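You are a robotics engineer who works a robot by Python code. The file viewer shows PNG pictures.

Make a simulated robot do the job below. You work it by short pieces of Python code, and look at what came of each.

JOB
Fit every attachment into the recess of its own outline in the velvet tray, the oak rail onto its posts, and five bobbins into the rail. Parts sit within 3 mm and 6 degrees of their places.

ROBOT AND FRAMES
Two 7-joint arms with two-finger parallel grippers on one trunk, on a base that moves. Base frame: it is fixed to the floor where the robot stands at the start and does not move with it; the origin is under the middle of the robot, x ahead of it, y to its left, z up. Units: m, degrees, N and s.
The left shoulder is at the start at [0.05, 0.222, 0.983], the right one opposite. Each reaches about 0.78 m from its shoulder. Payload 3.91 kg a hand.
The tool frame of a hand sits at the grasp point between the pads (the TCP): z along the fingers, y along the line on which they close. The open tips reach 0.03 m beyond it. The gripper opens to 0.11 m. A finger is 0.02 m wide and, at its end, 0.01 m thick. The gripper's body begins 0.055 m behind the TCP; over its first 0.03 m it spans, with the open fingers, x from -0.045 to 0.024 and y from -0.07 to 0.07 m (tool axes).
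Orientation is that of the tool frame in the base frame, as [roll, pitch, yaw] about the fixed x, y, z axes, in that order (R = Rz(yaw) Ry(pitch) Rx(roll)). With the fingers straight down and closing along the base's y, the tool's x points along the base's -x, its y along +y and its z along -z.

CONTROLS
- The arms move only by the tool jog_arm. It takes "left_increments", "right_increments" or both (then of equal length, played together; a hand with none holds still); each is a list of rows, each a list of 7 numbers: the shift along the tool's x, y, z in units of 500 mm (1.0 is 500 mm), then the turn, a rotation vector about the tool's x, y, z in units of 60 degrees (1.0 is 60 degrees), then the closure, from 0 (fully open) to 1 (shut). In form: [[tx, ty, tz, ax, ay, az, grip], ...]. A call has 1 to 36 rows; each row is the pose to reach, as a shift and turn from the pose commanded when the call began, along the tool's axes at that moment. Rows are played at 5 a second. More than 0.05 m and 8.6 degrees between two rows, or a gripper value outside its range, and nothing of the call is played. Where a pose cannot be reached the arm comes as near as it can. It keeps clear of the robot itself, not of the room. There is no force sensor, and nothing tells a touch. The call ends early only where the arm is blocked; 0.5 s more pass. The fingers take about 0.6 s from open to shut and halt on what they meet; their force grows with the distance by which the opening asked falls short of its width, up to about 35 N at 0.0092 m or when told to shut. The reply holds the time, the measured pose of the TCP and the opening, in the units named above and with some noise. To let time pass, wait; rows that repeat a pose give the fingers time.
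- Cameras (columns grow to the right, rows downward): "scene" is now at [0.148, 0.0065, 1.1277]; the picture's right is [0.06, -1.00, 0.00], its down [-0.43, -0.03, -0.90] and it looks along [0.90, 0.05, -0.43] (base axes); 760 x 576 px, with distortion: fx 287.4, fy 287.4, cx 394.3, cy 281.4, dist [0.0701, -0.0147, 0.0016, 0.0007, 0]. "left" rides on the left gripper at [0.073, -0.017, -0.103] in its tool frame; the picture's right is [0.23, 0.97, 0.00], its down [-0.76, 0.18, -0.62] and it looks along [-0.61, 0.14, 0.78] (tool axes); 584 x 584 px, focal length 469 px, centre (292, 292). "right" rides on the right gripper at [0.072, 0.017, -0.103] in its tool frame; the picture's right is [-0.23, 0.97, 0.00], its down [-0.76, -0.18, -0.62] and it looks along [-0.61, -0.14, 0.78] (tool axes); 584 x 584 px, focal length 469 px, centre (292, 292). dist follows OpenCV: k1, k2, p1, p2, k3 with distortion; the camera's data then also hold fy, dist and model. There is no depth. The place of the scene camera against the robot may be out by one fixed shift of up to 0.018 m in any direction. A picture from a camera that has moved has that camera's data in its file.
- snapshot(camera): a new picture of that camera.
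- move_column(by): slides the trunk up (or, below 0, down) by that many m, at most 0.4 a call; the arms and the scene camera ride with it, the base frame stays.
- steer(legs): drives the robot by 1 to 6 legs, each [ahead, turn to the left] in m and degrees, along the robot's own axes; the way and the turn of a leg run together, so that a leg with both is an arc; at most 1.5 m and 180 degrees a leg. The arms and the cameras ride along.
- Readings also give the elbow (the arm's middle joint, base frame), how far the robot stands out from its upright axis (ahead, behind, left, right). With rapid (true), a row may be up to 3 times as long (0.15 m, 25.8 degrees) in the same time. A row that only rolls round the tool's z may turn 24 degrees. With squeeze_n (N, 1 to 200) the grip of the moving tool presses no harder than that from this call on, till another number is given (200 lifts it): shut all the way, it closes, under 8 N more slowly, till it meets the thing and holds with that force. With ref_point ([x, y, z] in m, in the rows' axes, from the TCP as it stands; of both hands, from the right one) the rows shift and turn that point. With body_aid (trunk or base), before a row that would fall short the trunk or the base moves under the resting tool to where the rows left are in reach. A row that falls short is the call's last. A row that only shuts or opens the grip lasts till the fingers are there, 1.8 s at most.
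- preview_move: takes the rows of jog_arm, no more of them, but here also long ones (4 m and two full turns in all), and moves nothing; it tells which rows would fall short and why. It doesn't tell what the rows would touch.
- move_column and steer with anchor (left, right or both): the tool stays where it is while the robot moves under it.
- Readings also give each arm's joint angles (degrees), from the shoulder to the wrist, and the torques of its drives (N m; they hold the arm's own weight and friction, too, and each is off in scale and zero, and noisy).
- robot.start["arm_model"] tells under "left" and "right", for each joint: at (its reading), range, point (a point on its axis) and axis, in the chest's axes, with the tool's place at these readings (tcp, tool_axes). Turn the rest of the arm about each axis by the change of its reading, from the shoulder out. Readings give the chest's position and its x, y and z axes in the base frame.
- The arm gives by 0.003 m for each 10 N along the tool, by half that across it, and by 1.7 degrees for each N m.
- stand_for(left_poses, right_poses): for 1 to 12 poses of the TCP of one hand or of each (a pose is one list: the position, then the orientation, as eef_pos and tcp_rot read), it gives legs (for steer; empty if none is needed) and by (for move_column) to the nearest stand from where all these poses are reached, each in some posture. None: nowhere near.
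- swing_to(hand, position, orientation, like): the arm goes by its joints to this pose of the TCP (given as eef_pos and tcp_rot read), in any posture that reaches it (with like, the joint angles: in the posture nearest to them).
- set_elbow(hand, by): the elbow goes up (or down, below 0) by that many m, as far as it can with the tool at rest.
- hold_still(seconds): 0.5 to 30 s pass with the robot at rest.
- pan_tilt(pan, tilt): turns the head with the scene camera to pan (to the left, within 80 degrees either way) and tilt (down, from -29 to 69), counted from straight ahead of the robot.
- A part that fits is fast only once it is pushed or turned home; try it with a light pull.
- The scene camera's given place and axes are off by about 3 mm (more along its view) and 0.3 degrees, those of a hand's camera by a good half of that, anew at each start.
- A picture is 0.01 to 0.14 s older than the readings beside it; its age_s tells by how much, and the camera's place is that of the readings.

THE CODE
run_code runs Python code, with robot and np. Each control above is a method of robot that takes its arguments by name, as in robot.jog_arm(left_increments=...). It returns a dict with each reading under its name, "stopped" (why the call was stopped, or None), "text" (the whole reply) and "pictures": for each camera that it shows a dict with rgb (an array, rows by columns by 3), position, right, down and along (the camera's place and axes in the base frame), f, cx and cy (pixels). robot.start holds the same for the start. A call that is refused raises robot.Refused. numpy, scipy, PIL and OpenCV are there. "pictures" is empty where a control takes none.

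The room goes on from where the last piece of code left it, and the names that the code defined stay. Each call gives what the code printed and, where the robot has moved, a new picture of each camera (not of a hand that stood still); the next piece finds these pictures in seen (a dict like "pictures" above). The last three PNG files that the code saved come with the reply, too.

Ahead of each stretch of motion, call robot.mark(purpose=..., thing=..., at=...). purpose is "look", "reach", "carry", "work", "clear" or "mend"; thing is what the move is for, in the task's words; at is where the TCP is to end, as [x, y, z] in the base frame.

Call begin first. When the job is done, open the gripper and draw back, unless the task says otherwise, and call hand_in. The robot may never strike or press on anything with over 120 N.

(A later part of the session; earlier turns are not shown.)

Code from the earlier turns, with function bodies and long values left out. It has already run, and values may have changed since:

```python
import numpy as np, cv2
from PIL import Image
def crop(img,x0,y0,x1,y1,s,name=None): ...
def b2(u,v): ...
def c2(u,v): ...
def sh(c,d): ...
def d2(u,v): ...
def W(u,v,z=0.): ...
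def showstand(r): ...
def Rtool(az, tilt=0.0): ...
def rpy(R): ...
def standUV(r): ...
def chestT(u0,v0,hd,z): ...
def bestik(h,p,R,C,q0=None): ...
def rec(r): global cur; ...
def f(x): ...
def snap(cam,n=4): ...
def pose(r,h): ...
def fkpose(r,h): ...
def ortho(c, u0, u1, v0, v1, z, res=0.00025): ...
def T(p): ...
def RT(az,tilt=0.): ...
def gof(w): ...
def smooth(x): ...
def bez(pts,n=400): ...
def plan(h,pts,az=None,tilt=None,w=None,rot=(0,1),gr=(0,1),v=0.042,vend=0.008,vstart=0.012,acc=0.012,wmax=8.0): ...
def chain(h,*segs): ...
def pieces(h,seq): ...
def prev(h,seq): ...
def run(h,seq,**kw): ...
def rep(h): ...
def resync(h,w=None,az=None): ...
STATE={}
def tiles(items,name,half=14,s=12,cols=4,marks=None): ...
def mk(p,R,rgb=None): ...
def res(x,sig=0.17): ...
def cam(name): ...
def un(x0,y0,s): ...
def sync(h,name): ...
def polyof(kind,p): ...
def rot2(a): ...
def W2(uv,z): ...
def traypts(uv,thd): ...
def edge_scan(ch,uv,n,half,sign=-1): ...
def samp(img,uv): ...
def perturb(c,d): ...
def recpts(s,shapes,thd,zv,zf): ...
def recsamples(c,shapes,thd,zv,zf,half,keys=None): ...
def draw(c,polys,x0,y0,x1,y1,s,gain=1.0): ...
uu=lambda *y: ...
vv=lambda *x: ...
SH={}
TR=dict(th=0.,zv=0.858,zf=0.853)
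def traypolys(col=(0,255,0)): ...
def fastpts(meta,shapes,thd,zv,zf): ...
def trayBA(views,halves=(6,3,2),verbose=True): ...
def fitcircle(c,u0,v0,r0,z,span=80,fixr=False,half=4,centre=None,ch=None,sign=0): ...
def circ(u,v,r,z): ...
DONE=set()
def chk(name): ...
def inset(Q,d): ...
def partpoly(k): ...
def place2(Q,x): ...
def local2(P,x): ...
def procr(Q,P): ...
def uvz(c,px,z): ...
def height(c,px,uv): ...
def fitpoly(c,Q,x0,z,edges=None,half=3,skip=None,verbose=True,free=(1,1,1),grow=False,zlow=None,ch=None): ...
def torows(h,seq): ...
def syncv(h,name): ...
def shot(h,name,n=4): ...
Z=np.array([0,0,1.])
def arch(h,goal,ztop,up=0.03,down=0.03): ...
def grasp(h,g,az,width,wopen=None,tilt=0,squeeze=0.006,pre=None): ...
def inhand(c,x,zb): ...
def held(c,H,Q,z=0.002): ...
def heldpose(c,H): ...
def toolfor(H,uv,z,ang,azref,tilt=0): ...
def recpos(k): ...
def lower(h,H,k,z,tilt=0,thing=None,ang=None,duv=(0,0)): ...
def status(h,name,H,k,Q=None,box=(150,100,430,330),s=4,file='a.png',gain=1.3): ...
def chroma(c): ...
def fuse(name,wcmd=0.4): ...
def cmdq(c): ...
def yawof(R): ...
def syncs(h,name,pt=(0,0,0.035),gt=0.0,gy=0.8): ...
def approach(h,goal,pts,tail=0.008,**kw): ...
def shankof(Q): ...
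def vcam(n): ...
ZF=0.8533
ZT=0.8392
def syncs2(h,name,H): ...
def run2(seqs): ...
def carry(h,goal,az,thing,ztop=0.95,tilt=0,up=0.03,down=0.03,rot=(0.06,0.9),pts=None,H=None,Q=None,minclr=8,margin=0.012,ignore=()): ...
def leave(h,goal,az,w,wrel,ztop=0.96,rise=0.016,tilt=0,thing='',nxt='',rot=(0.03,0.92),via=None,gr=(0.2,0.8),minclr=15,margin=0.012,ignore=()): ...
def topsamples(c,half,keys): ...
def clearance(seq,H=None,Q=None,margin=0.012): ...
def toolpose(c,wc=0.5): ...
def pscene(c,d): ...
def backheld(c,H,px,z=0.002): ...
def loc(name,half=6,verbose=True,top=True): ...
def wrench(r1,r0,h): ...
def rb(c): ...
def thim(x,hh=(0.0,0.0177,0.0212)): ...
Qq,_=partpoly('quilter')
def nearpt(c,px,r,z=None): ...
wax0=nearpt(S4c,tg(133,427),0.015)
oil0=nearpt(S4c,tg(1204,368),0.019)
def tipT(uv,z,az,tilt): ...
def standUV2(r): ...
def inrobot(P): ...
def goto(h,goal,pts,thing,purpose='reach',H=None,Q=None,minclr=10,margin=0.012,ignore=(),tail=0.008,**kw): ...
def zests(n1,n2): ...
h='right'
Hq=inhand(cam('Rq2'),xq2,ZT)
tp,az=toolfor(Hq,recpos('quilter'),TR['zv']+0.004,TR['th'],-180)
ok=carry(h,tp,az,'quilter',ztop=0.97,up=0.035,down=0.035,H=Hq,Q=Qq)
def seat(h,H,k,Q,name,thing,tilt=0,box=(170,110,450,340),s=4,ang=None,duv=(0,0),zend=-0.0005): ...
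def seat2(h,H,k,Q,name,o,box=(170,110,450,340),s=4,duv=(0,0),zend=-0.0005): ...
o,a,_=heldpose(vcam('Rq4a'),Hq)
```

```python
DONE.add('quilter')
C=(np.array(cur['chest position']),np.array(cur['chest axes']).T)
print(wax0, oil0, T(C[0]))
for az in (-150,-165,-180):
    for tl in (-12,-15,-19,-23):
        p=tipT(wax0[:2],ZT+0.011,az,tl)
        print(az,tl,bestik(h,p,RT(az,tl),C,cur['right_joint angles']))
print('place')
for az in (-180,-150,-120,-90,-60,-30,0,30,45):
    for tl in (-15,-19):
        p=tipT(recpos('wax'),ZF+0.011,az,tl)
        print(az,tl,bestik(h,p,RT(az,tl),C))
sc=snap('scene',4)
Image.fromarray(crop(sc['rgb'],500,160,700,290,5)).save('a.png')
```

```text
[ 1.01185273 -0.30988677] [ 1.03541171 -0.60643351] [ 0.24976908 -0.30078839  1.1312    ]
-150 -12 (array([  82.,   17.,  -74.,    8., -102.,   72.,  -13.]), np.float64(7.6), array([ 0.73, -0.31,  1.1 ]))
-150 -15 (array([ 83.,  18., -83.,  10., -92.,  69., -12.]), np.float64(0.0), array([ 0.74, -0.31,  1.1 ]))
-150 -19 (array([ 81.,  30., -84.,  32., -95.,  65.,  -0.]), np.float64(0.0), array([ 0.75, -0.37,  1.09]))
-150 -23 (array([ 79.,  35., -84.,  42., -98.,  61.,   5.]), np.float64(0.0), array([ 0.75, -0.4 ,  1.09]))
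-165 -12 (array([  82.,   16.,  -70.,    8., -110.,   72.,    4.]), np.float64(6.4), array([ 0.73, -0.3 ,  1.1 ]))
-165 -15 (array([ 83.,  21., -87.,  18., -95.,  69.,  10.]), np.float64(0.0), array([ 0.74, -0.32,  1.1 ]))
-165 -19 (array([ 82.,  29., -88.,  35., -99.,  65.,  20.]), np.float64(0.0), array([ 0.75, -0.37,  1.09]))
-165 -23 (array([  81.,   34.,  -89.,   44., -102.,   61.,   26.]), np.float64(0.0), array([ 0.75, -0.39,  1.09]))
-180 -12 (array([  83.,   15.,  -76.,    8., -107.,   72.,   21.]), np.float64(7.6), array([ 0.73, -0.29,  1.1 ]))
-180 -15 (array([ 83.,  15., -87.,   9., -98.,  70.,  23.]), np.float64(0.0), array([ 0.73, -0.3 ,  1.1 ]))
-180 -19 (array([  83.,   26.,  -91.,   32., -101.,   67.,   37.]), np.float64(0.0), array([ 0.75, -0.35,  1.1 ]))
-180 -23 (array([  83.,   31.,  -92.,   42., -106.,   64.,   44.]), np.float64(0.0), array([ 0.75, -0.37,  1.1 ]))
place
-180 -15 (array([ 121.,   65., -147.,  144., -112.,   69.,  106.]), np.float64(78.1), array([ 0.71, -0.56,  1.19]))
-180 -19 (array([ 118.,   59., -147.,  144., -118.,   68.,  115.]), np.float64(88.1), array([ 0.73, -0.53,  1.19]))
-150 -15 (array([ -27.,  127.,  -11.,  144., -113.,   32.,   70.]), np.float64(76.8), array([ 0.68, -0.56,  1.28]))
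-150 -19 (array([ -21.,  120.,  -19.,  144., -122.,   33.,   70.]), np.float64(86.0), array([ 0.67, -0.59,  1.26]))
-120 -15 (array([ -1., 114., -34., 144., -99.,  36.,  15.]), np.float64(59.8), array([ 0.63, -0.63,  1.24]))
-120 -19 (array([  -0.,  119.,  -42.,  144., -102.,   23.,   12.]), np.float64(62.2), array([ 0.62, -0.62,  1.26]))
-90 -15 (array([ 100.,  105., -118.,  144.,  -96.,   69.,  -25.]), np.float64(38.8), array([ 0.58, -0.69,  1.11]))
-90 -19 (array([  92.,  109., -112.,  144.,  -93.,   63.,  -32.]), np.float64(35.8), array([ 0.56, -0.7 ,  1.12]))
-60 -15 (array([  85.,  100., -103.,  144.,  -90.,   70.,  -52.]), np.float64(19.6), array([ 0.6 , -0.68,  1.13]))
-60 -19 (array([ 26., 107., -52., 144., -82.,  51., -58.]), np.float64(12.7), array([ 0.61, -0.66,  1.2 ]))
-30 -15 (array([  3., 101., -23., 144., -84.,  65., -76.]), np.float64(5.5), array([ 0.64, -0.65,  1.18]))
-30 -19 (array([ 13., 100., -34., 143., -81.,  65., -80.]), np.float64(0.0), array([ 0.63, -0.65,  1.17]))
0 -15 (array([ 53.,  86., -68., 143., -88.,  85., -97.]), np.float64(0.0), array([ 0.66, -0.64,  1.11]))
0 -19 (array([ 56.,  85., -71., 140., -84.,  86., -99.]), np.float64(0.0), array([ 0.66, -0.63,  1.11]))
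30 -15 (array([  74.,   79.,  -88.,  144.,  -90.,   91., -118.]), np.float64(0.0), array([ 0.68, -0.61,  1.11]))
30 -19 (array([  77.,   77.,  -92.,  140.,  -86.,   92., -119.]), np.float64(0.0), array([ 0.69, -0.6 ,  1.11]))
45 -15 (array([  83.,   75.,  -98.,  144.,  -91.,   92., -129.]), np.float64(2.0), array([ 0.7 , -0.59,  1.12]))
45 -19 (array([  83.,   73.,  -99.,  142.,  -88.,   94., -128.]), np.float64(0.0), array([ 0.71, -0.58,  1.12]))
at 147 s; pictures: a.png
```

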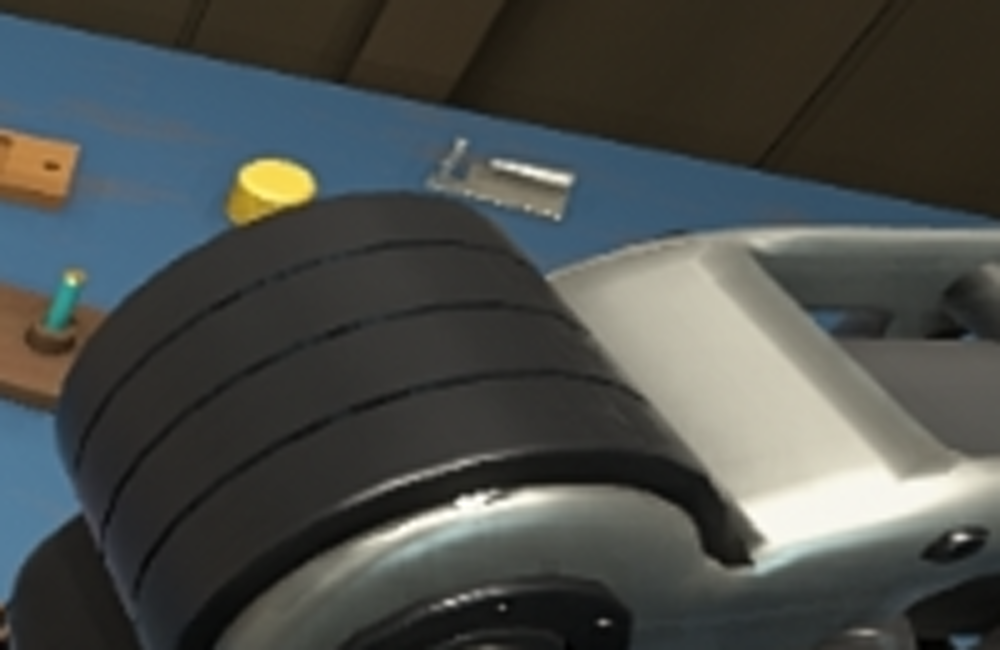

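```python
azw,tlw=-168,-19
goal=tipT((1.010,-0.310),ZT+0.043,azw,tlw)
print(T(goal))
ok=leave(h,goal,azw,0.055,0.044,ztop=0.965,rise=0.022,tilt=tlw,thing='quilter',nxt='wax',rot=(0.15,0.85))
if ok:
    c=shot(h,'Rw1'); Image.fromarray(draw(fuse('Rw1',0.5) or cam('Rw1'),[(circ(1.010,-0.310,0.015,ZT),(255,0,0)),(circ(1.010,-0.310,0.015,ZT+0.018),(0,255,0))],130,40,450,360,3)).save('a.png')
```

```text
[ 1.00044639 -0.31203068  0.91056556]
rows 20 clearance {'bob1': 43, 'bob0': 43, 'bob2': 43, 'bob3': 105}
right t 147.5 T [ 0.5482 -0.2915  0.8901] err mm [-0.6 -1.1 -0.2] rot err [ 0.3  -0.2   0.15] w 0.0437 q [72.9, 44.8, -85.9, 138.7, -104.2, 93.5, 120.8] elbow [ 0.67 -0.55  1.07] chest z 1.1312
right t 151.8 T [ 0.9997 -0.3129  0.9117] err mm [-0.8 -0.8  1.1] rot err [ 0.13 -0.18  0.23] w 0.0547 q [82.0, 30.5, -78.8, 38.7, -107.3, 71.3, 23.8] elbow [ 0.69 -0.48  1.1 ] chest z 1.1329
at 152 s; pictures: scene, right, a.png
```

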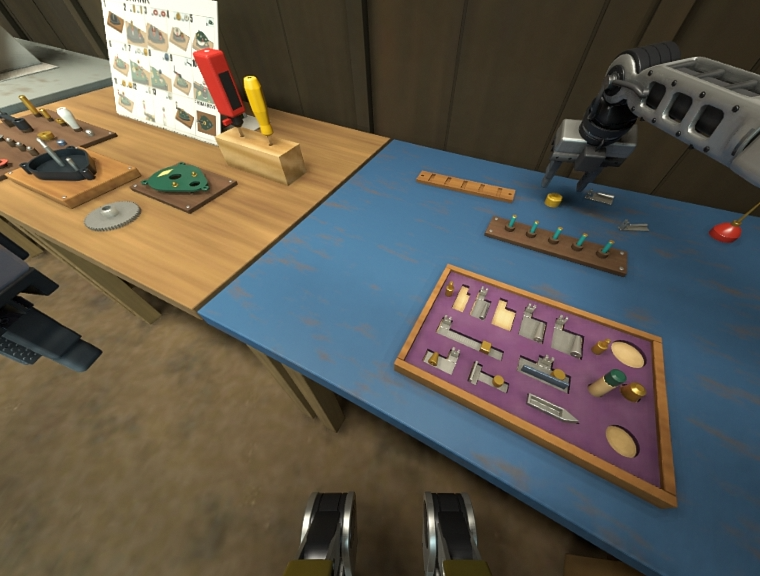

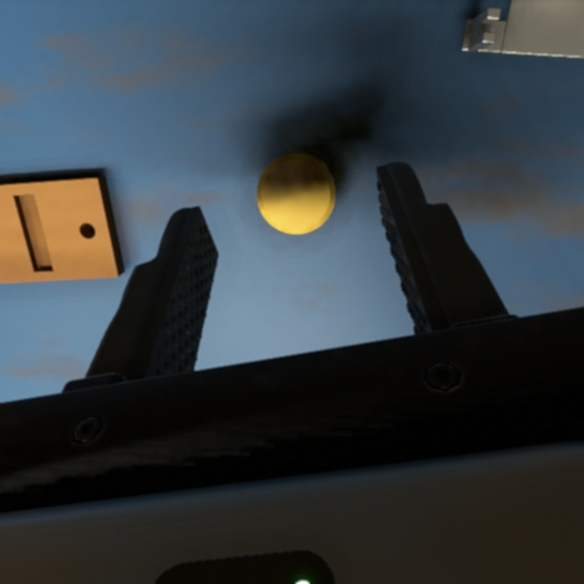

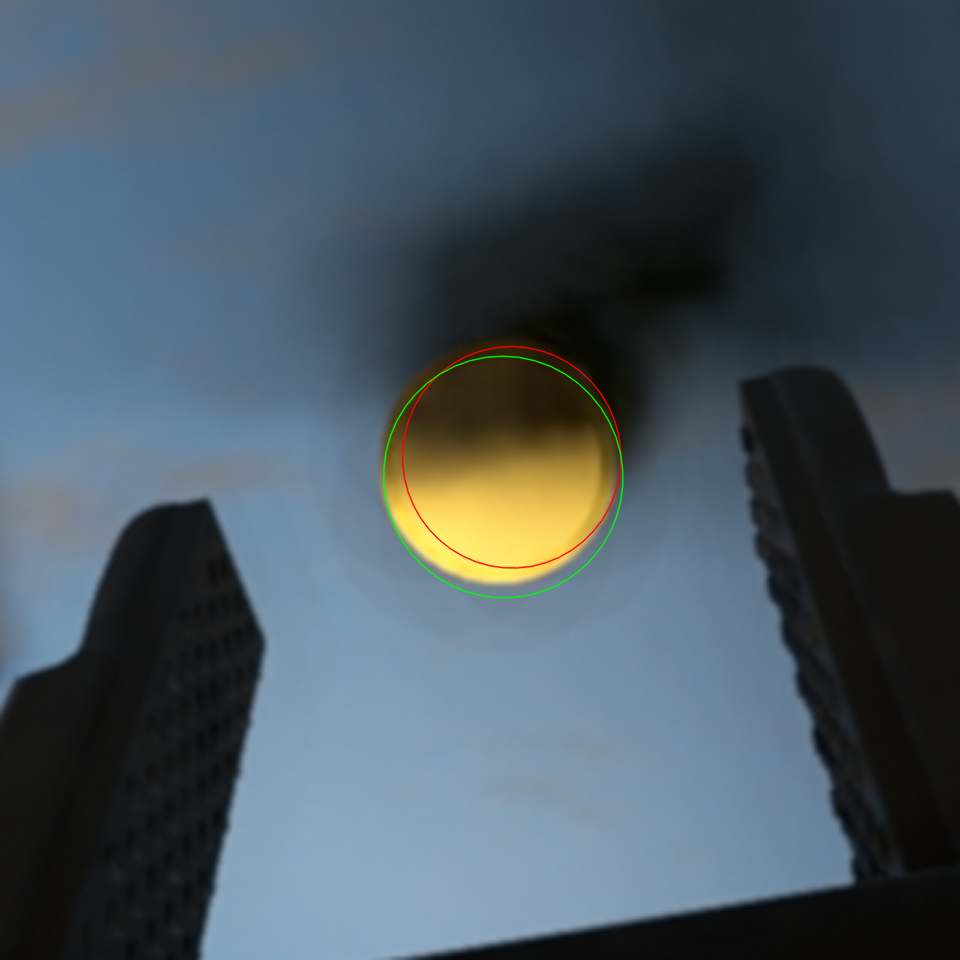

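```python
c=cam('Rw1'); print(T(c['position']))
r_=c['rgb'].astype(np.float32)
yb=(r_[...,0]-r_[...,2])/(r_.sum(2)+30)*300
for z in (0.014,0.016,0.018,0.020):
    print(z,fitcircle(c,1.012,-0.309,0.0149,ZT+z,span=70,centre=-180+30,ch=rb(c),sign=-1), fitcircle(c,1.012,-0.309,0.0149,ZT+z,span=179,ch=yb,sign=-1))
sc=snap('scene',6)
im1=draw(sc,[(circ(1.012,-0.309,0.015,ZT),(255,0,0)),(circ(1.012,-0.309,0.015,ZT+0.018),(0,255,0))],535,180,575,220,14)
im2=draw(c,[],240,140,352,252,5,1.8)
Image.fromarray(np.hstack([im1,im2])).save('a.png')
```

```text
[ 1.03722988 -0.32152182  1.03414012]
0.014 (array([ 1.01122534, -0.30897965,  0.01520534]), 0.022274959566267193) (array([ 1.01095135, -0.30907921,  0.01522158]), 0.2169094000994388)
0.016 (array([ 1.01150727, -0.30911941,  0.0150319 ]), 0.02082846738292083) (array([ 1.01124868, -0.30922557,  0.01505498]), 0.20253666479150098)
0.018 (array([ 1.01179574, -0.30925791,  0.01486461]), 0.02081717163085818) (array([ 1.01153583, -0.30935423,  0.01488541]), 0.2166622739504935)
0.02 (array([ 1.01208772, -0.30939583,  0.01470117]), 0.022240250669596513) (array([ 1.011839  , -0.30947761,  0.01473146]), 0.18837807352085306)
at 152 s; pictures: a.png
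```

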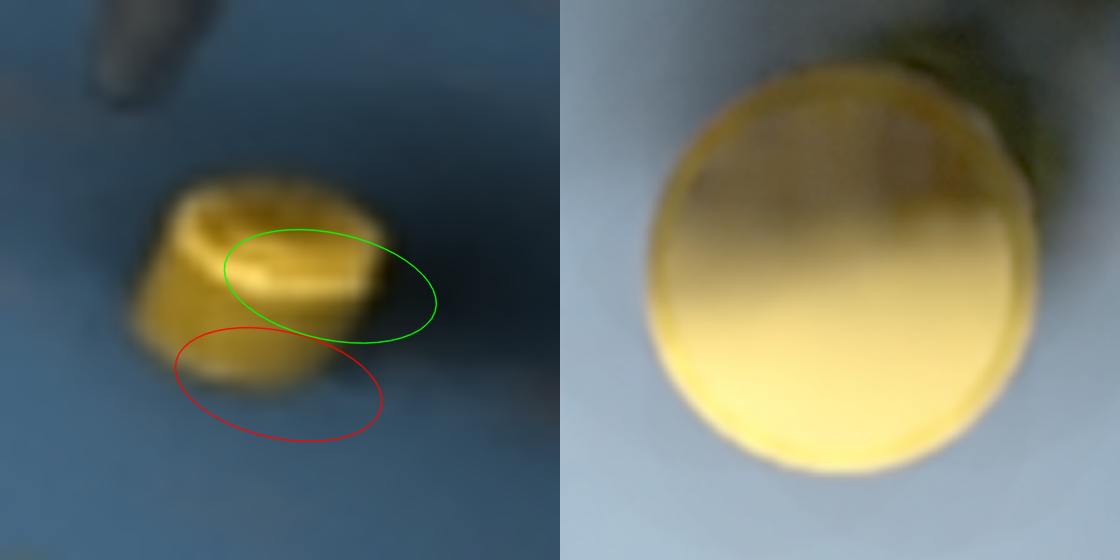

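```python
syncs(h,'Rw1',gt=0.6)
cw=np.array([1.0114,-0.3092]); fwd=np.array([np.cos(np.radians(azw+180)),np.sin(np.radians(azw+180))])
g=tipT(cw+0.0012*fwd,ZT+0.010,azw,tlw)
robot.mark(purpose="reach",thing="wax",at=g.tolist())
grasp(h,g,azw,0.030,wopen=0.040,tilt=tlw,squeeze=0.006)
shot(h,'Rw2'); fuse('Rw2',0.5); c=cam('Rw2')
r_=c['rgb'].astype(np.float32); yb=(r_[...,0]-r_[...,2])/(r_.sum(2)+30)*300
Image.fromarray(draw(c,[(circ(*cw,0.015,ZT),(255,0,0)),(circ(*cw,0.015,ZT+0.016),(0,255,0))],190,110,410,330,4,1.5)).save('a.png')
```

```text
sync [-0.46 -0.12  0.68] [ 0.13 -0.15  0.26]
right t 153.7 T [ 1.0033 -0.3117  0.8776] err mm [ 0.3 -0.7  0. ] rot err [ 0.02 -0.1  -0.3 ] w 0.0286 q [79.1, 27.6, -78.9, 33.0, -107.3, 67.3, 22.1] elbow [ 0.69 -0.46  1.09] chest z 1.1329
at 154 s; pictures: scene, right, a.png
```

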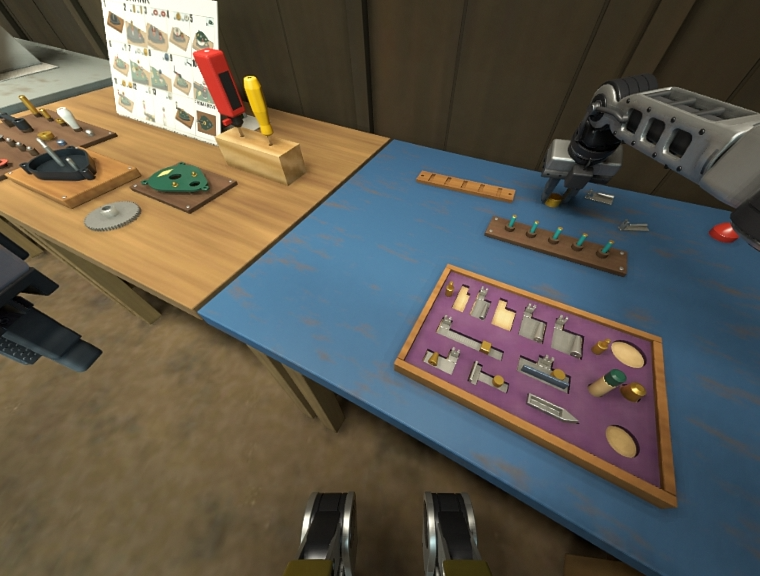

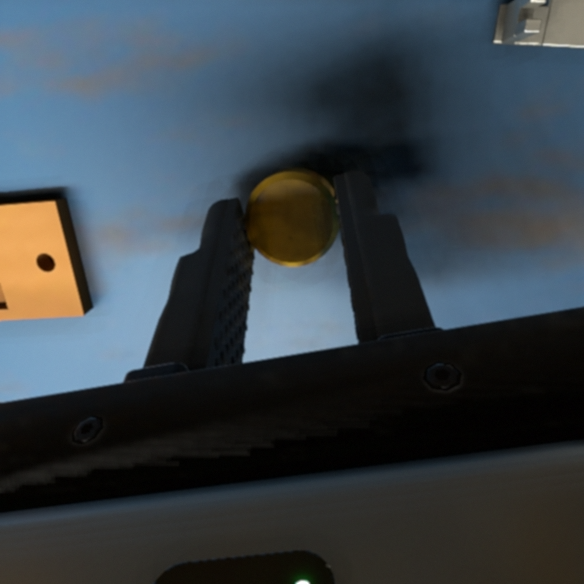

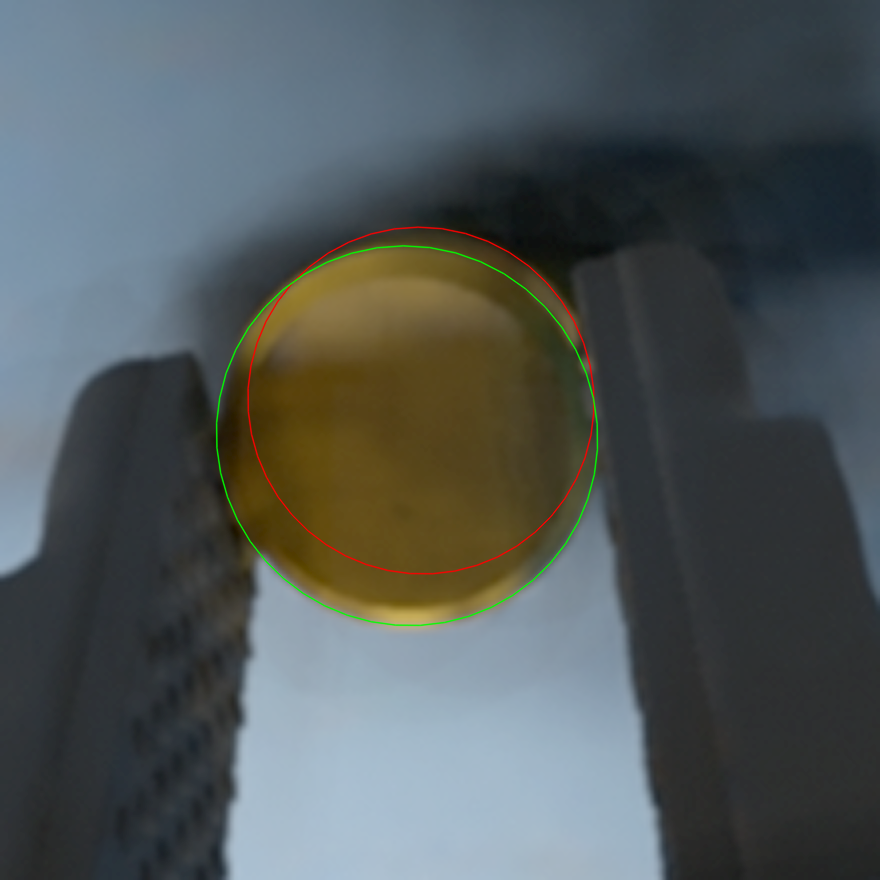

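```python
x1,e1=fitcircle(c,*cw,0.015,ZT+0.016,span=55,centre=azw,ch=rb(c),sign=-1,fixr=True)
x2,e2=fitcircle(c,*cw,0.015,ZT+0.016,span=179,ch=yb,sign=-1)
x3,e3=fitcircle(c,*cw,0.015,ZT,span=40,ch=yb,sign=-1,fixr=True)
print(x1,e1,x2,e2,x3,e3)
xw=np.r_[(x1[:2]+x2[:2])/2,0]
Hw=inhand(c,xw,ZT); print(Hw[0])
a_=np.linspace(0,2*np.pi,25)[:-1]; Qw=0.015*np.c_[np.cos(a_),np.sin(a_)]
azp=12
tp=W(*recpos('wax'),TR['zv']+0.004)-RT(azp,tlw)@Hw[0]; print(T(tp))
seq=chain(h,*approach(h,tp,arch(h,tp,0.985,0.04,0.045),az=azp,tilt=tlw,rot=(0.04,0.88),vstart=0.006))
print(len(seq),clearance(seq,Hw,Qw)); print(prev(h,seq))
for s in seq[::2]: print(T(s['p']).round(3),round(s['az']))
```

```text
[ 1.01140138 -0.30930207  0.015     ] 0.18816767419364125 [ 1.0117963  -0.30931204  0.01515811] 0.6416072058561691 [ 1.01124365 -0.31037789  0.015     ] 0.22704174623930415
[-4.23581302e-03 -8.67615645e-05  3.95079929e-02]
[ 0.55951384 -0.43781304  0.90223827]
31 {'bob0': 75, 'bob1': 56, 'bob2': 41, 'bob3': 81, 'bob4': 120, 'postR': 46, 'needle': 7}
every row is in reach
[ 1.002 -0.311  0.889] -168
[ 0.978 -0.318  0.934] -157
[ 0.941 -0.329  0.957] -142
[ 0.905 -0.339  0.969] -126
[ 0.873 -0.348  0.975] -110
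[ 0.841 -0.357  0.978] -95
[ 0.811 -0.366  0.981] -79
[ 0.78  -0.375  0.982] -63
[ 0.749 -0.384  0.982] -48
[ 0.716 -0.393  0.981] -32
[ 0.679 -0.404  0.979] -16
[ 0.637 -0.416  0.974] -1
[ 0.583 -0.431  0.956] 12
[ 0.56  -0.438  0.922] 12
[ 0.56  -0.438  0.905] 12
[ 0.56  -0.438  0.902] 12
at 154 s; pictures: scene
```

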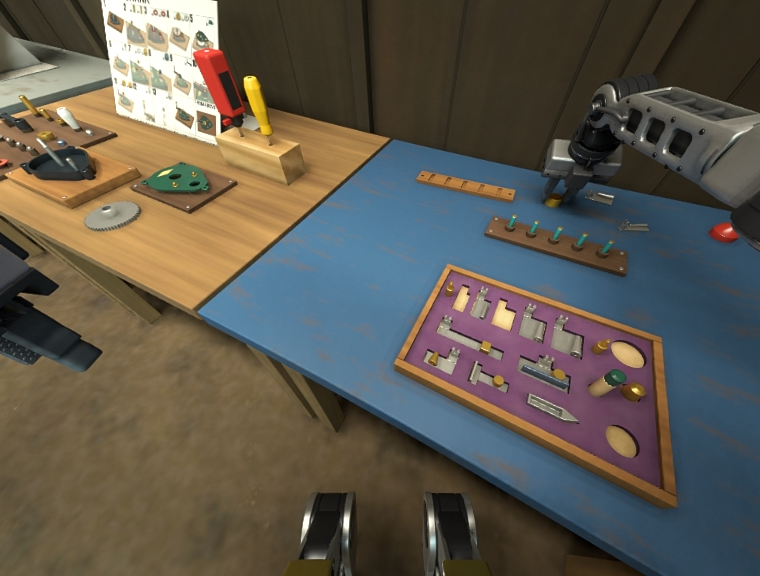

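```python
azp=20
tp=W(*recpos('wax'),TR['zv']+0.004)-RT(azp,tlw)@Hw[0]
p=STATE[h]['p']; d=tp-p; d[2]=0
pts=[p+Z*0.04,np.r_[(p+0.12*d)[:2],0.99],np.r_[(p+0.6*d)[:2],1.0],np.r_[(p+1.0*d)[:2],1.0],tp+Z*0.05,tp]
seq=chain(h,*approach(h,tp,pts,az=azp,tilt=tlw,rot=(0.04,0.85),vstart=0.006))
print(len(seq),clearance(seq,Hw,Qw),clearance(seq[-2:],Hw,Qw))
ok=carry(h,tp,azp,'wax',tilt=tlw,pts=pts,rot=(0.04,0.85),H=Hw,Q=Qw,minclr=18)
if ok:
    shot(h,'Rw3'); c=status(h,'Rw3',Hw,'wax',np.c_[Qw,np.full(24,0.016)],box=(190,110,410,330),s=4)
```

```text
33 {'bob0': 76, 'bob1': 65, 'bob2': 53, 'bob3': 96, 'bob4': 133, 'postR': 70, 'needle': 29} {'needle': 29}
rows 33 clearance {'bob0': 76, 'bob1': 65, 'bob2': 53, 'bob3': 96, 'bob4': 133, 'postR': 70, 'needle': 29}
PREVIEW right hand would fall short: row 25, 26, 27, 28, 29, 30, 31, 32, 33 (row 25: joint 4 at its end (1 is at the shoulder); short by 0.019 m and 238.0 degrees; another posture of the arm reaches the last pose; with body_aid the robot looks for a place from which the rows are in reach)
at 154 s; pictures: scene
```

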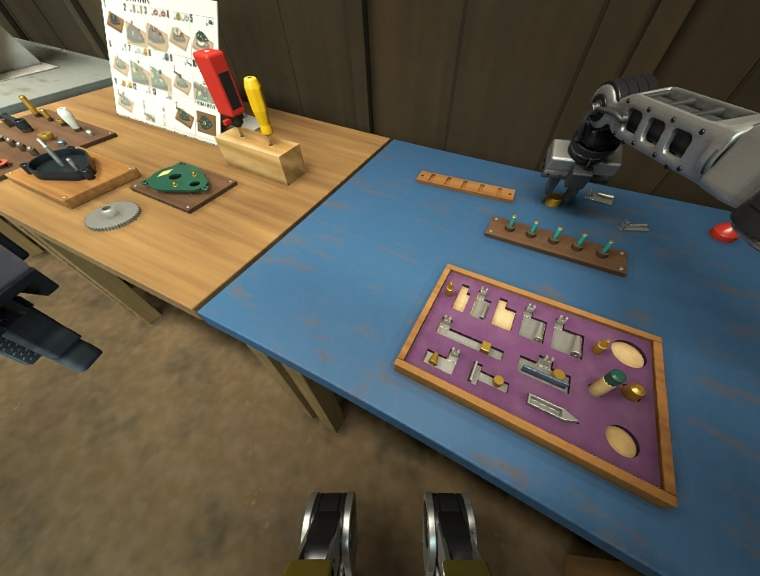

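```python
open('lib13.py','a').write('''
def prev(h,seq):
    idx=np.unique(np.linspace(0,len(seq)-1,min(len(seq),36)).round().astype(int))
    rows=np.array(torows(h,[seq[i] for i in idx])); last=np.zeros(3)
    for r in rows:
        n=np.linalg.norm(r[3:6])
        if n>1:
            alt=r[3:6]*(1-6/n)
            if np.linalg.norm(alt-last)<np.linalg.norm(r[3:6]-last): r[3:6]=alt
        last=r[3:6].copy()
    return robot.preview_move(**{h+'_increments':rows.tolist()})['text']
''')
exec(open('lib13.py').read())
ok=carry(h,tp,azp,'wax',tilt=tlw,pts=pts,rot=(0.04,0.85),H=Hw,Q=Qw,minclr=18)
if ok:
    shot(h,'Rw3'); c=status(h,'Rw3',Hw,'wax',np.c_[Qw,np.full(24,0.016)],box=(190,110,410,330),s=4)
```

```text
rows 33 clearance {'bob0': 76, 'bob1': 65, 'bob2': 53, 'bob3': 96, 'bob4': 133, 'postR': 70, 'needle': 29}
right t 161.1 T [ 0.5575 -0.4377  0.8991] err mm [-1.6 -1.  -3.1] rot err [ 0.16 -0.16 -0.23] w 0.0286 q [64.2, 79.8, -75.9, 140.8, -84.2, 93.3, -112.0] elbow [ 0.59 -0.7   1.1 ] chest z 1.1311
loc Rw3 6 60 med [0.1, 0.54, 0.33] d [1.02 0.23 0.23] [ 0.02 -0.04 -0.03] bias [-0.02  0.22 -0.03] sd [0.14 0.18 0.5  0.15 0.15 0.08]
wax off mm [-0.19 -0.63] z above floor 8.36 ang -171.97 tilt 0.37 cmd err [-0.32 -0.76 -1.81]
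at 161 s; pictures: scene, right, a.png
```

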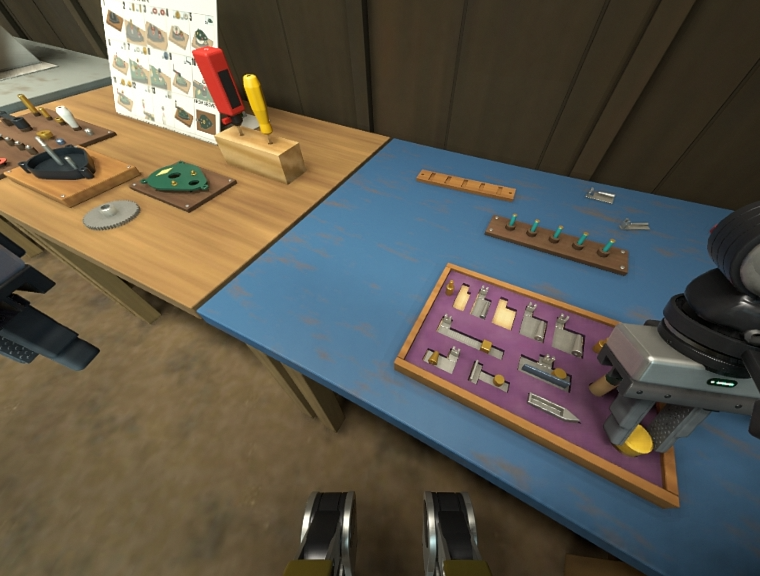

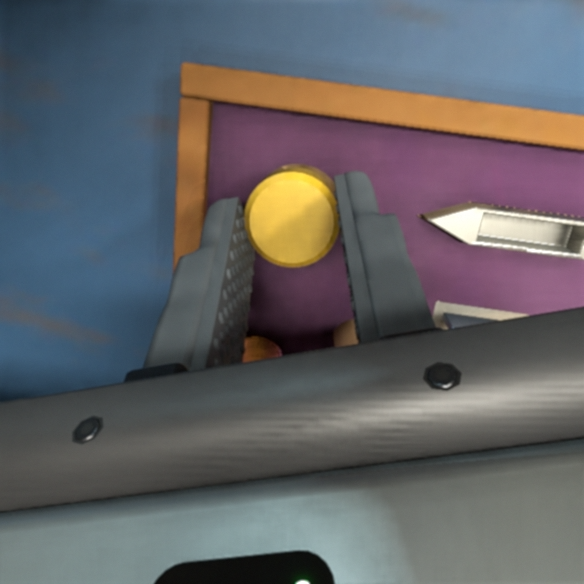

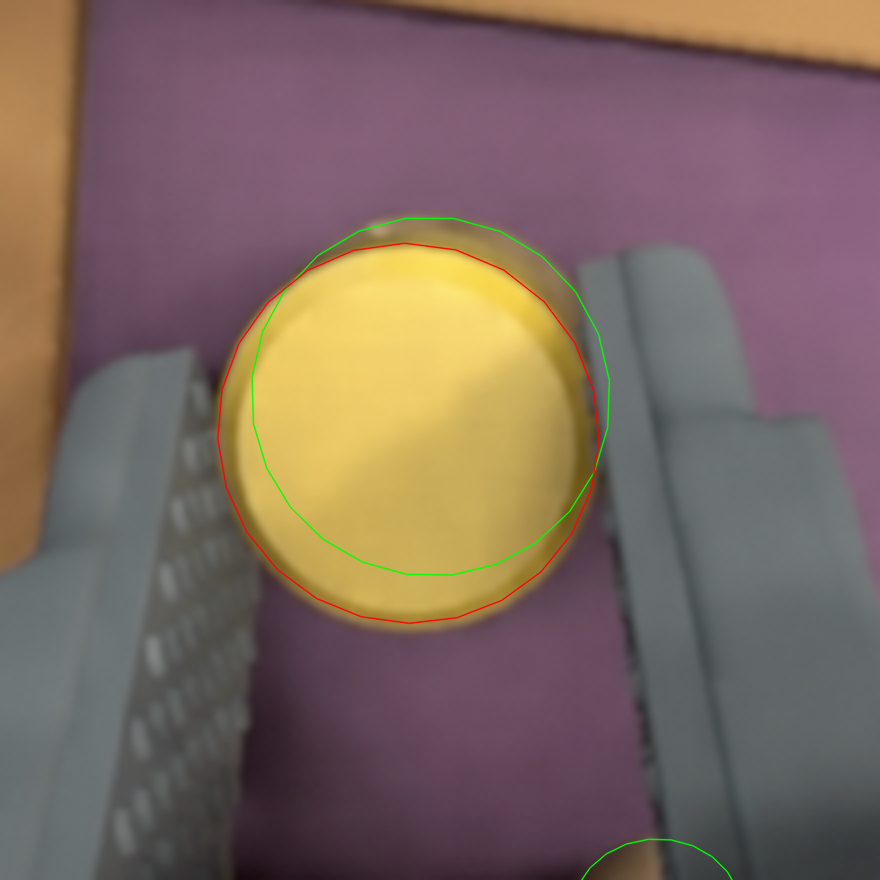

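```python
c=vcam('Rw3'); o,_,_=heldpose(c,Hw); print(o)
r_=c['rgb'].astype(np.float32); yb=(r_[...,0]+r_[...,1])/2-r_[...,2]
xa,ea=fitcircle(c,o[0],o[1],0.015,o[2]+0.016,span=100,centre=azp+25,ch=yb,sign=-1)
xb,eb=fitcircle(c,o[0],o[1],0.015,o[2]+0.016,span=100,centre=azp+25,ch=yb,sign=-1,fixr=True)
print(xa,ea,xb,eb,1000*(xa[:2]-recpos('wax')),1000*(xb[:2]-recpos('wax')))
c2=cam('Rw2')
im=np.hstack([draw(c,[(circ(*xb[:2],0.015,o[2]),(255,0,0))],235,155,355,275,6,1.0),draw(c2,[],235,155,355,275,6,2.0)]); Image.fromarray(im).save('a.png')
```

```text
[ 0.5506803  -0.44037047  0.86165693]
[ 0.55101318 -0.44037513  0.01507703] 0.0774341279335937 [ 0.55109861 -0.44033556  0.015     ] 0.13690588346586546 [ 0.14524823 -0.63565087] [ 0.23068481 -0.59608151]
at 161 s; pictures: a.png
```

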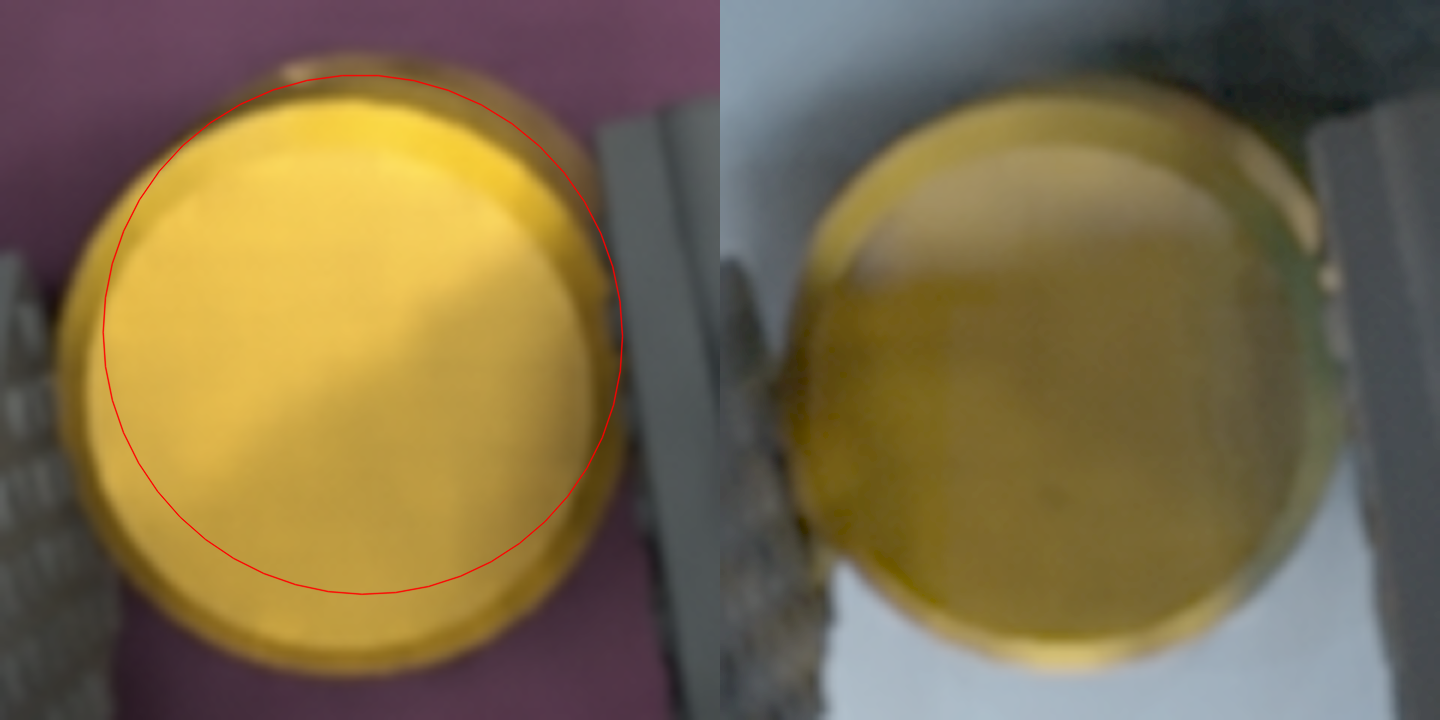

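```python
Hw=inhand(c,np.r_[o[0]+0.00015,xb[1],0],o[2]); Qw3=np.c_[Qw,np.full(24,0.016)]
syncs(h,'Rw3',pt=Hw[0],gy=0.3)
print(seat(h,Hw,'wax',Qw3,'Rw4','wax',tilt=tlw,box=(200,120,400,310),s=4,zend=0.0002))
```

```text
sync [-0.19 -0.63 -1.85] [ 0.14 -0.21 -0.21]
right t 161.9 T [ 0.5598 -0.4366  0.8983] err mm [0.8 0.1 2.7] rot err [ 0.07 -0.19 -0.2 ] w 0.0286 q [63.7, 79.5, -76.2, 140.4, -84.9, 93.0, -112.2] elbow [ 0.59 -0.7   1.1 ] chest z 1.1312
loc Rw4a 6 60 med [0.29, 0.68, 0.37] d [-0.6  -0.4  -0.27] [-0.01  0.01 -0.01] bias [-0.03  0.16  0.03] sd [0.14 0.19 0.49 0.15 0.15 0.08]
wax off mm [ 0.82 -0.2 ] z above floor 6.21 ang 0.07 tilt 0.08 cmd err [ 0.65 -0.28  2.65]
wrench (array([-0.52,  0.  , -0.38,  0.39, -0.12, -0.01,  0.06]), array([2. , 0.5, 1.9]), array([-0.037,  0.382,  0.031]))
maybe not in
False
at 162 s; pictures: scene, right, a.png
```

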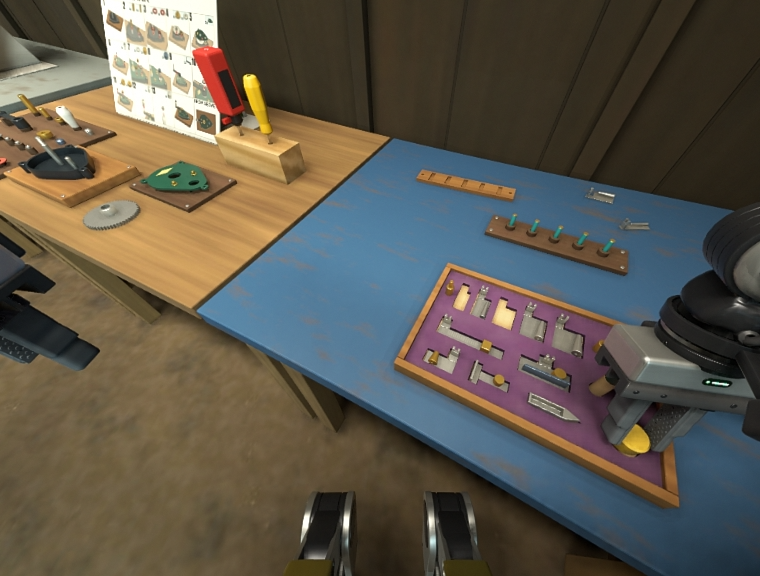

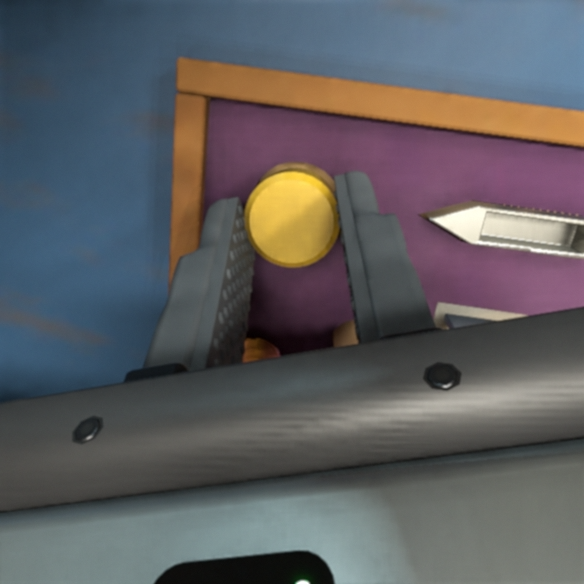

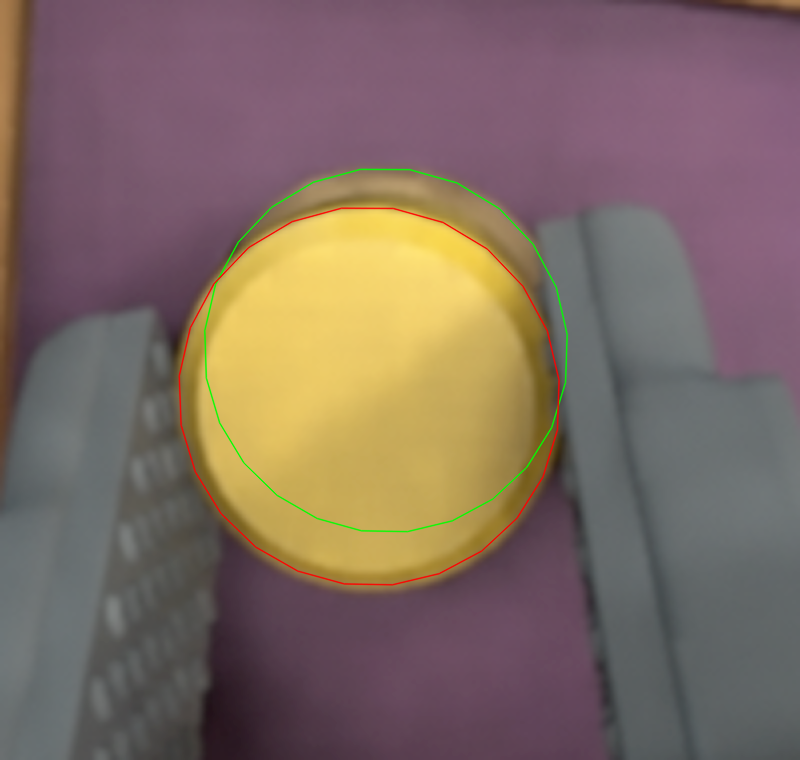

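```python
syncs(h,'Rw4a',pt=Hw[0],gy=0.3)
p0=STATE[h]['p'].copy(); tp=W(*recpos('wax'),ZF+0.003)-RT(azp,tlw)@Hw[0]; d=tp-p0; print(T(d)*1000)
robot.mark(purpose="carry",thing="wax",at=(tp-Z*0.003).tolist()); r0=cur
run(h,chain(h,[dict(p=p0+d*[1,1,0]),dict(p=p0+d*[1,1,0.2]),dict(p=p0+d*[1,1,0.6]),dict(p=tp)]))
shot(h,'Rw5'); c=status(h,'Rw5',Hw,'wax',Qw3,box=(200,120,400,310),s=4); print(wrench(cur,r0,h))
```

```text
sync [ 0.82 -0.2   2.61] [ 0.09 -0.27 -0.14]
[-0.82666224  0.20635679 -3.2116897 ]
right t 163.0 T [ 0.5594 -0.4359  0.8929] err mm [ 0.4  0.8 -2.1] rot err [ 0.1  -0.28 -0.  ] w 0.0286 q [63.1, 79.2, -76.6, 140.2, -85.8, 92.4, -112.1] elbow [ 0.59 -0.7   1.1 ] chest z 1.1311
loc Rw5 7 54 med [0.2, 1.15, 0.58] d [ 0.22 -0.25 -0.05] [ 0.   -0.01 -0.05] bias [-0.03  0.15 -0.  ] sd [0.14 0.18 0.54 0.15 0.15 0.09]
wax off mm [0.24 0.8 ] z above floor 1.25 ang 0.12 tilt 0.01 cmd err [ 0.11  0.7  -1.71]
(array([-0.1 ,  0.73, -0.05,  0.22,  0.1 , -0.09, -0.12]), array([ 0.8,  4.1, -0.3]), array([-0.876,  0.065,  0.145]))
at 163 s; pictures: scene, right, a.png
```

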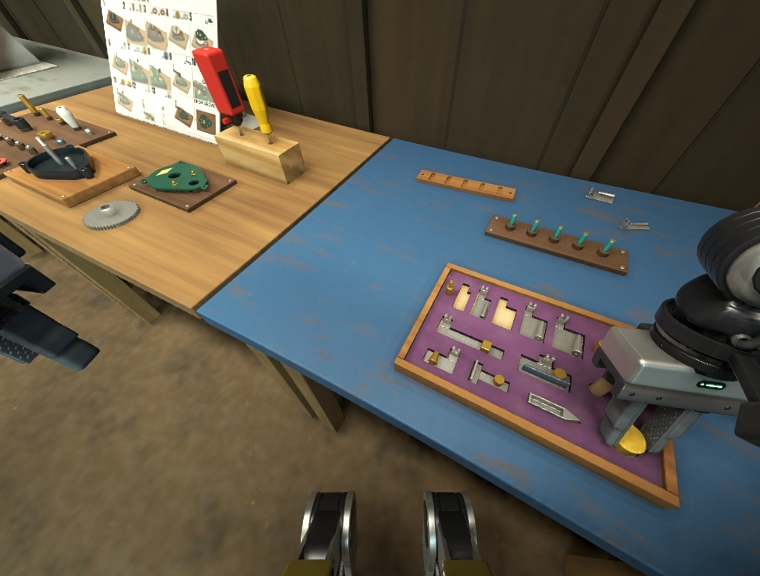

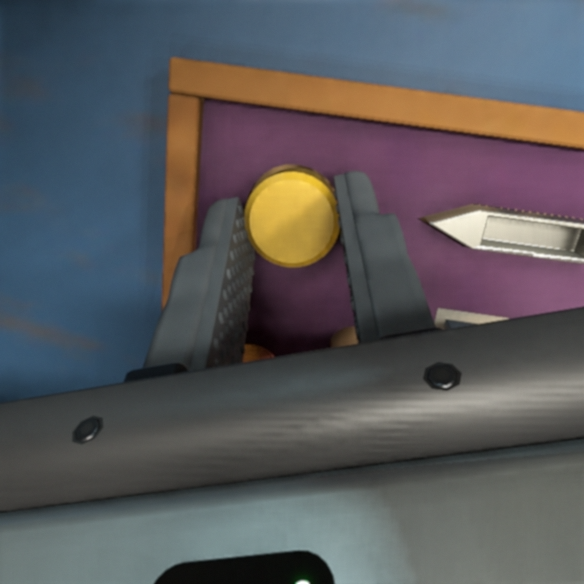

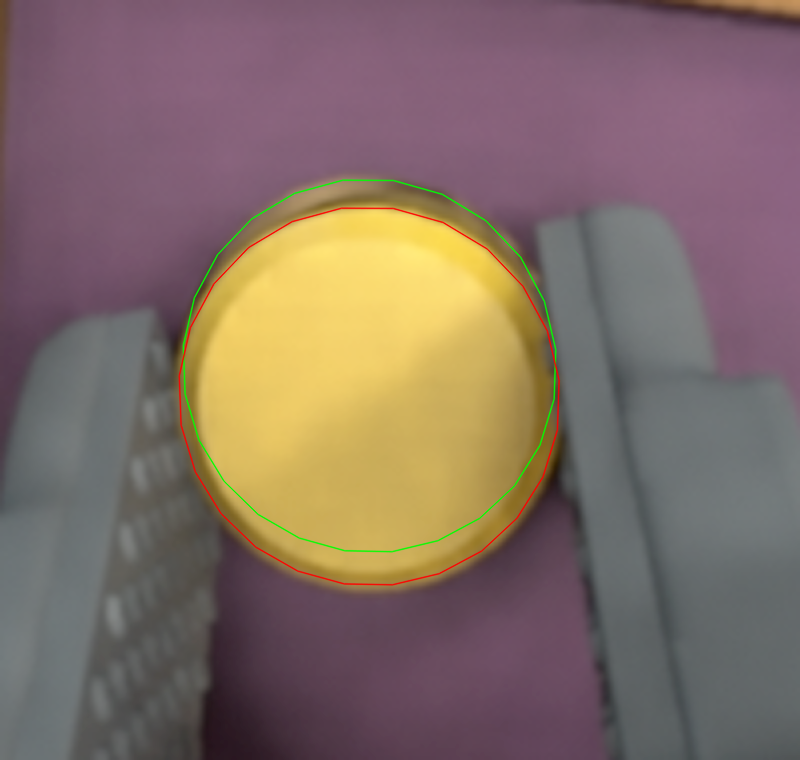

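```python
p0=STATE[h]['p'].copy(); r0=cur
run(h,chain(h,[dict(p=p0+W(-0.0001,-0.0003,-0.0007)),dict(p=p0+W(-0.0002,-0.0005,-0.0013))]))
shot(h,'Rw6'); c=status(h,'Rw6',Hw,'wax',Qw3,box=(200,120,400,310),s=4); print(wrench(cur,r0,h))
C57=chestT(0.2495,-0.301,57,1.132)
for az in (-180,-195,-210):
    for tl in (-10,-13,-16,-19):
        print(az,tl,bestik(h,tipT(oil0[:2],ZT+0.010,az,tl),RT(az,tl),C57,[60,30,-80,35,-100,65,20]))
print('place')
for az in (-200,-180,-150,-120,-90,-60,-30,0,30):
    print(az,bestik(h,tipT(recpos('oil'),ZF+0.010,az,-15),RT(az,-15),C57))
```

```text
right t 163.5 T [ 0.5592 -0.4371  0.8924] err mm [ 0.4  0.1 -1.3] rot err [ 0.16 -0.16 -0.23] w 0.0286 q [62.9, 79.2, -76.7, 140.2, -86.0, 92.3, -112.2] elbow [ 0.59 -0.7   1.1 ] chest z 1.1312
loc Rw6 7 53 med [0.29, 1.14, 0.63] d [-0.2   0.02 -0.19] [-0.    0.   -0.02] bias [-0.02  0.17 -0.02] sd [0.14 0.19 0.53 0.15 0.15 0.09]
wax off mm [0.02 0.71] z above floor 1.24 ang 0.07 tilt 0.05 cmd err [ 0.12  1.11 -0.43]
(array([ 1.36, -0.68,  0.76, -0.38,  0.11,  0.18,  0.05]), array([-2.7, -4.6, -4.1]), array([ 0.931, -0.369, -0.203]))
-180 -10 (array([ 28.,  87., -54.,  20., -64.,  70., -14.]), np.float64(0.0), array([ 0.79, -0.42,  1.11]))
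-180 -13 (array([  9.,  95., -58.,  32., -40.,  58., -13.]), np.float64(0.0), array([ 0.79, -0.43,  1.14]))
-180 -16 (array([  8.,  99., -66.,  40., -31.,  50., -14.]), np.float64(0.0), array([ 0.78, -0.43,  1.16]))
-180 -19 (array([  8., 103., -71.,  46., -26.,  43., -16.]), np.float64(0.0), array([ 0.78, -0.44,  1.18]))
-195 -10 (array([ 23.,  89., -50.,  24., -66.,  68.,   4.]), np.float64(0.0), array([ 0.79, -0.42,  1.12]))
-195 -13 (array([  9.,  96., -56.,  35., -48.,  57.,   6.]), np.float64(0.0), array([ 0.79, -0.43,  1.15]))
-195 -16 (array([  9., 100., -63.,  43., -42.,  50.,   8.]), np.float64(0.0), array([ 0.78, -0.43,  1.17]))
-195 -19 (array([ 10., 103., -68.,  49., -40.,  43.,   9.]), np.float64(0.0), array([ 0.78, -0.44,  1.18]))
-210 -10 (array([ 32.,  88., -55.,  24., -73.,  70.,  21.]), np.float64(0.0), array([ 0.79, -0.41,  1.11]))
-210 -13 (array([  9.,  95., -50.,  35., -58.,  60.,  26.]), np.float64(0.0), array([ 0.79, -0.43,  1.14]))
-210 -16 (array([  9.,  99., -58.,  43., -53.,  52.,  29.]), np.float64(0.0), array([ 0.78, -0.43,  1.16]))
-210 -19 (array([ 10., 101., -63.,  49., -54.,  46.,  33.]), np.float64(0.0), array([ 0.78, -0.44,  1.17]))
place
-200 (array([  29.,  137.,  -84.,  144., -117.,   35.,  107.]), np.float64(37.1), array([ 0.67, -0.49,  1.31]))
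-180 (array([  36.,  141.,  -93.,  144., -117.,   29.,   80.]), np.float64(34.3), array([ 0.64, -0.52,  1.31]))
-150 (array([  33.,  145.,  -98.,  144., -111.,   15.,   41.]), np.float64(19.3), array([ 0.63, -0.51,  1.33]))
-120 (array([ -3., 145., -89., 144., -95., -18.,   3.]), np.float64(0.0), array([ 0.69, -0.38,  1.36]))
-90 (array([  20.,  144.,  -93.,  138.,  -24.,   15., -100.]), np.float64(0.0), array([ 0.65, -0.46,  1.35]))
-60 (array([  29.,  141.,  -90.,  133.,  -46.,   30., -105.]), np.float64(0.0), array([ 0.65, -0.49,  1.32]))
-30 (array([  39.,  137.,  -87.,  131.,  -61.,   46., -117.]), np.float64(0.0), array([ 0.66, -0.52,  1.29]))
0 (array([  43.,  132.,  -84.,  131.,  -70.,   57., -133.]), np.float64(0.0), array([ 0.67, -0.52,  1.27]))
30 (array([  41.,  129.,  -80.,  134.,  -79.,   62., -151.]), np.float64(0.0), array([ 0.69, -0.52,  1.26]))
at 164 s; pictures: scene, a.png
```

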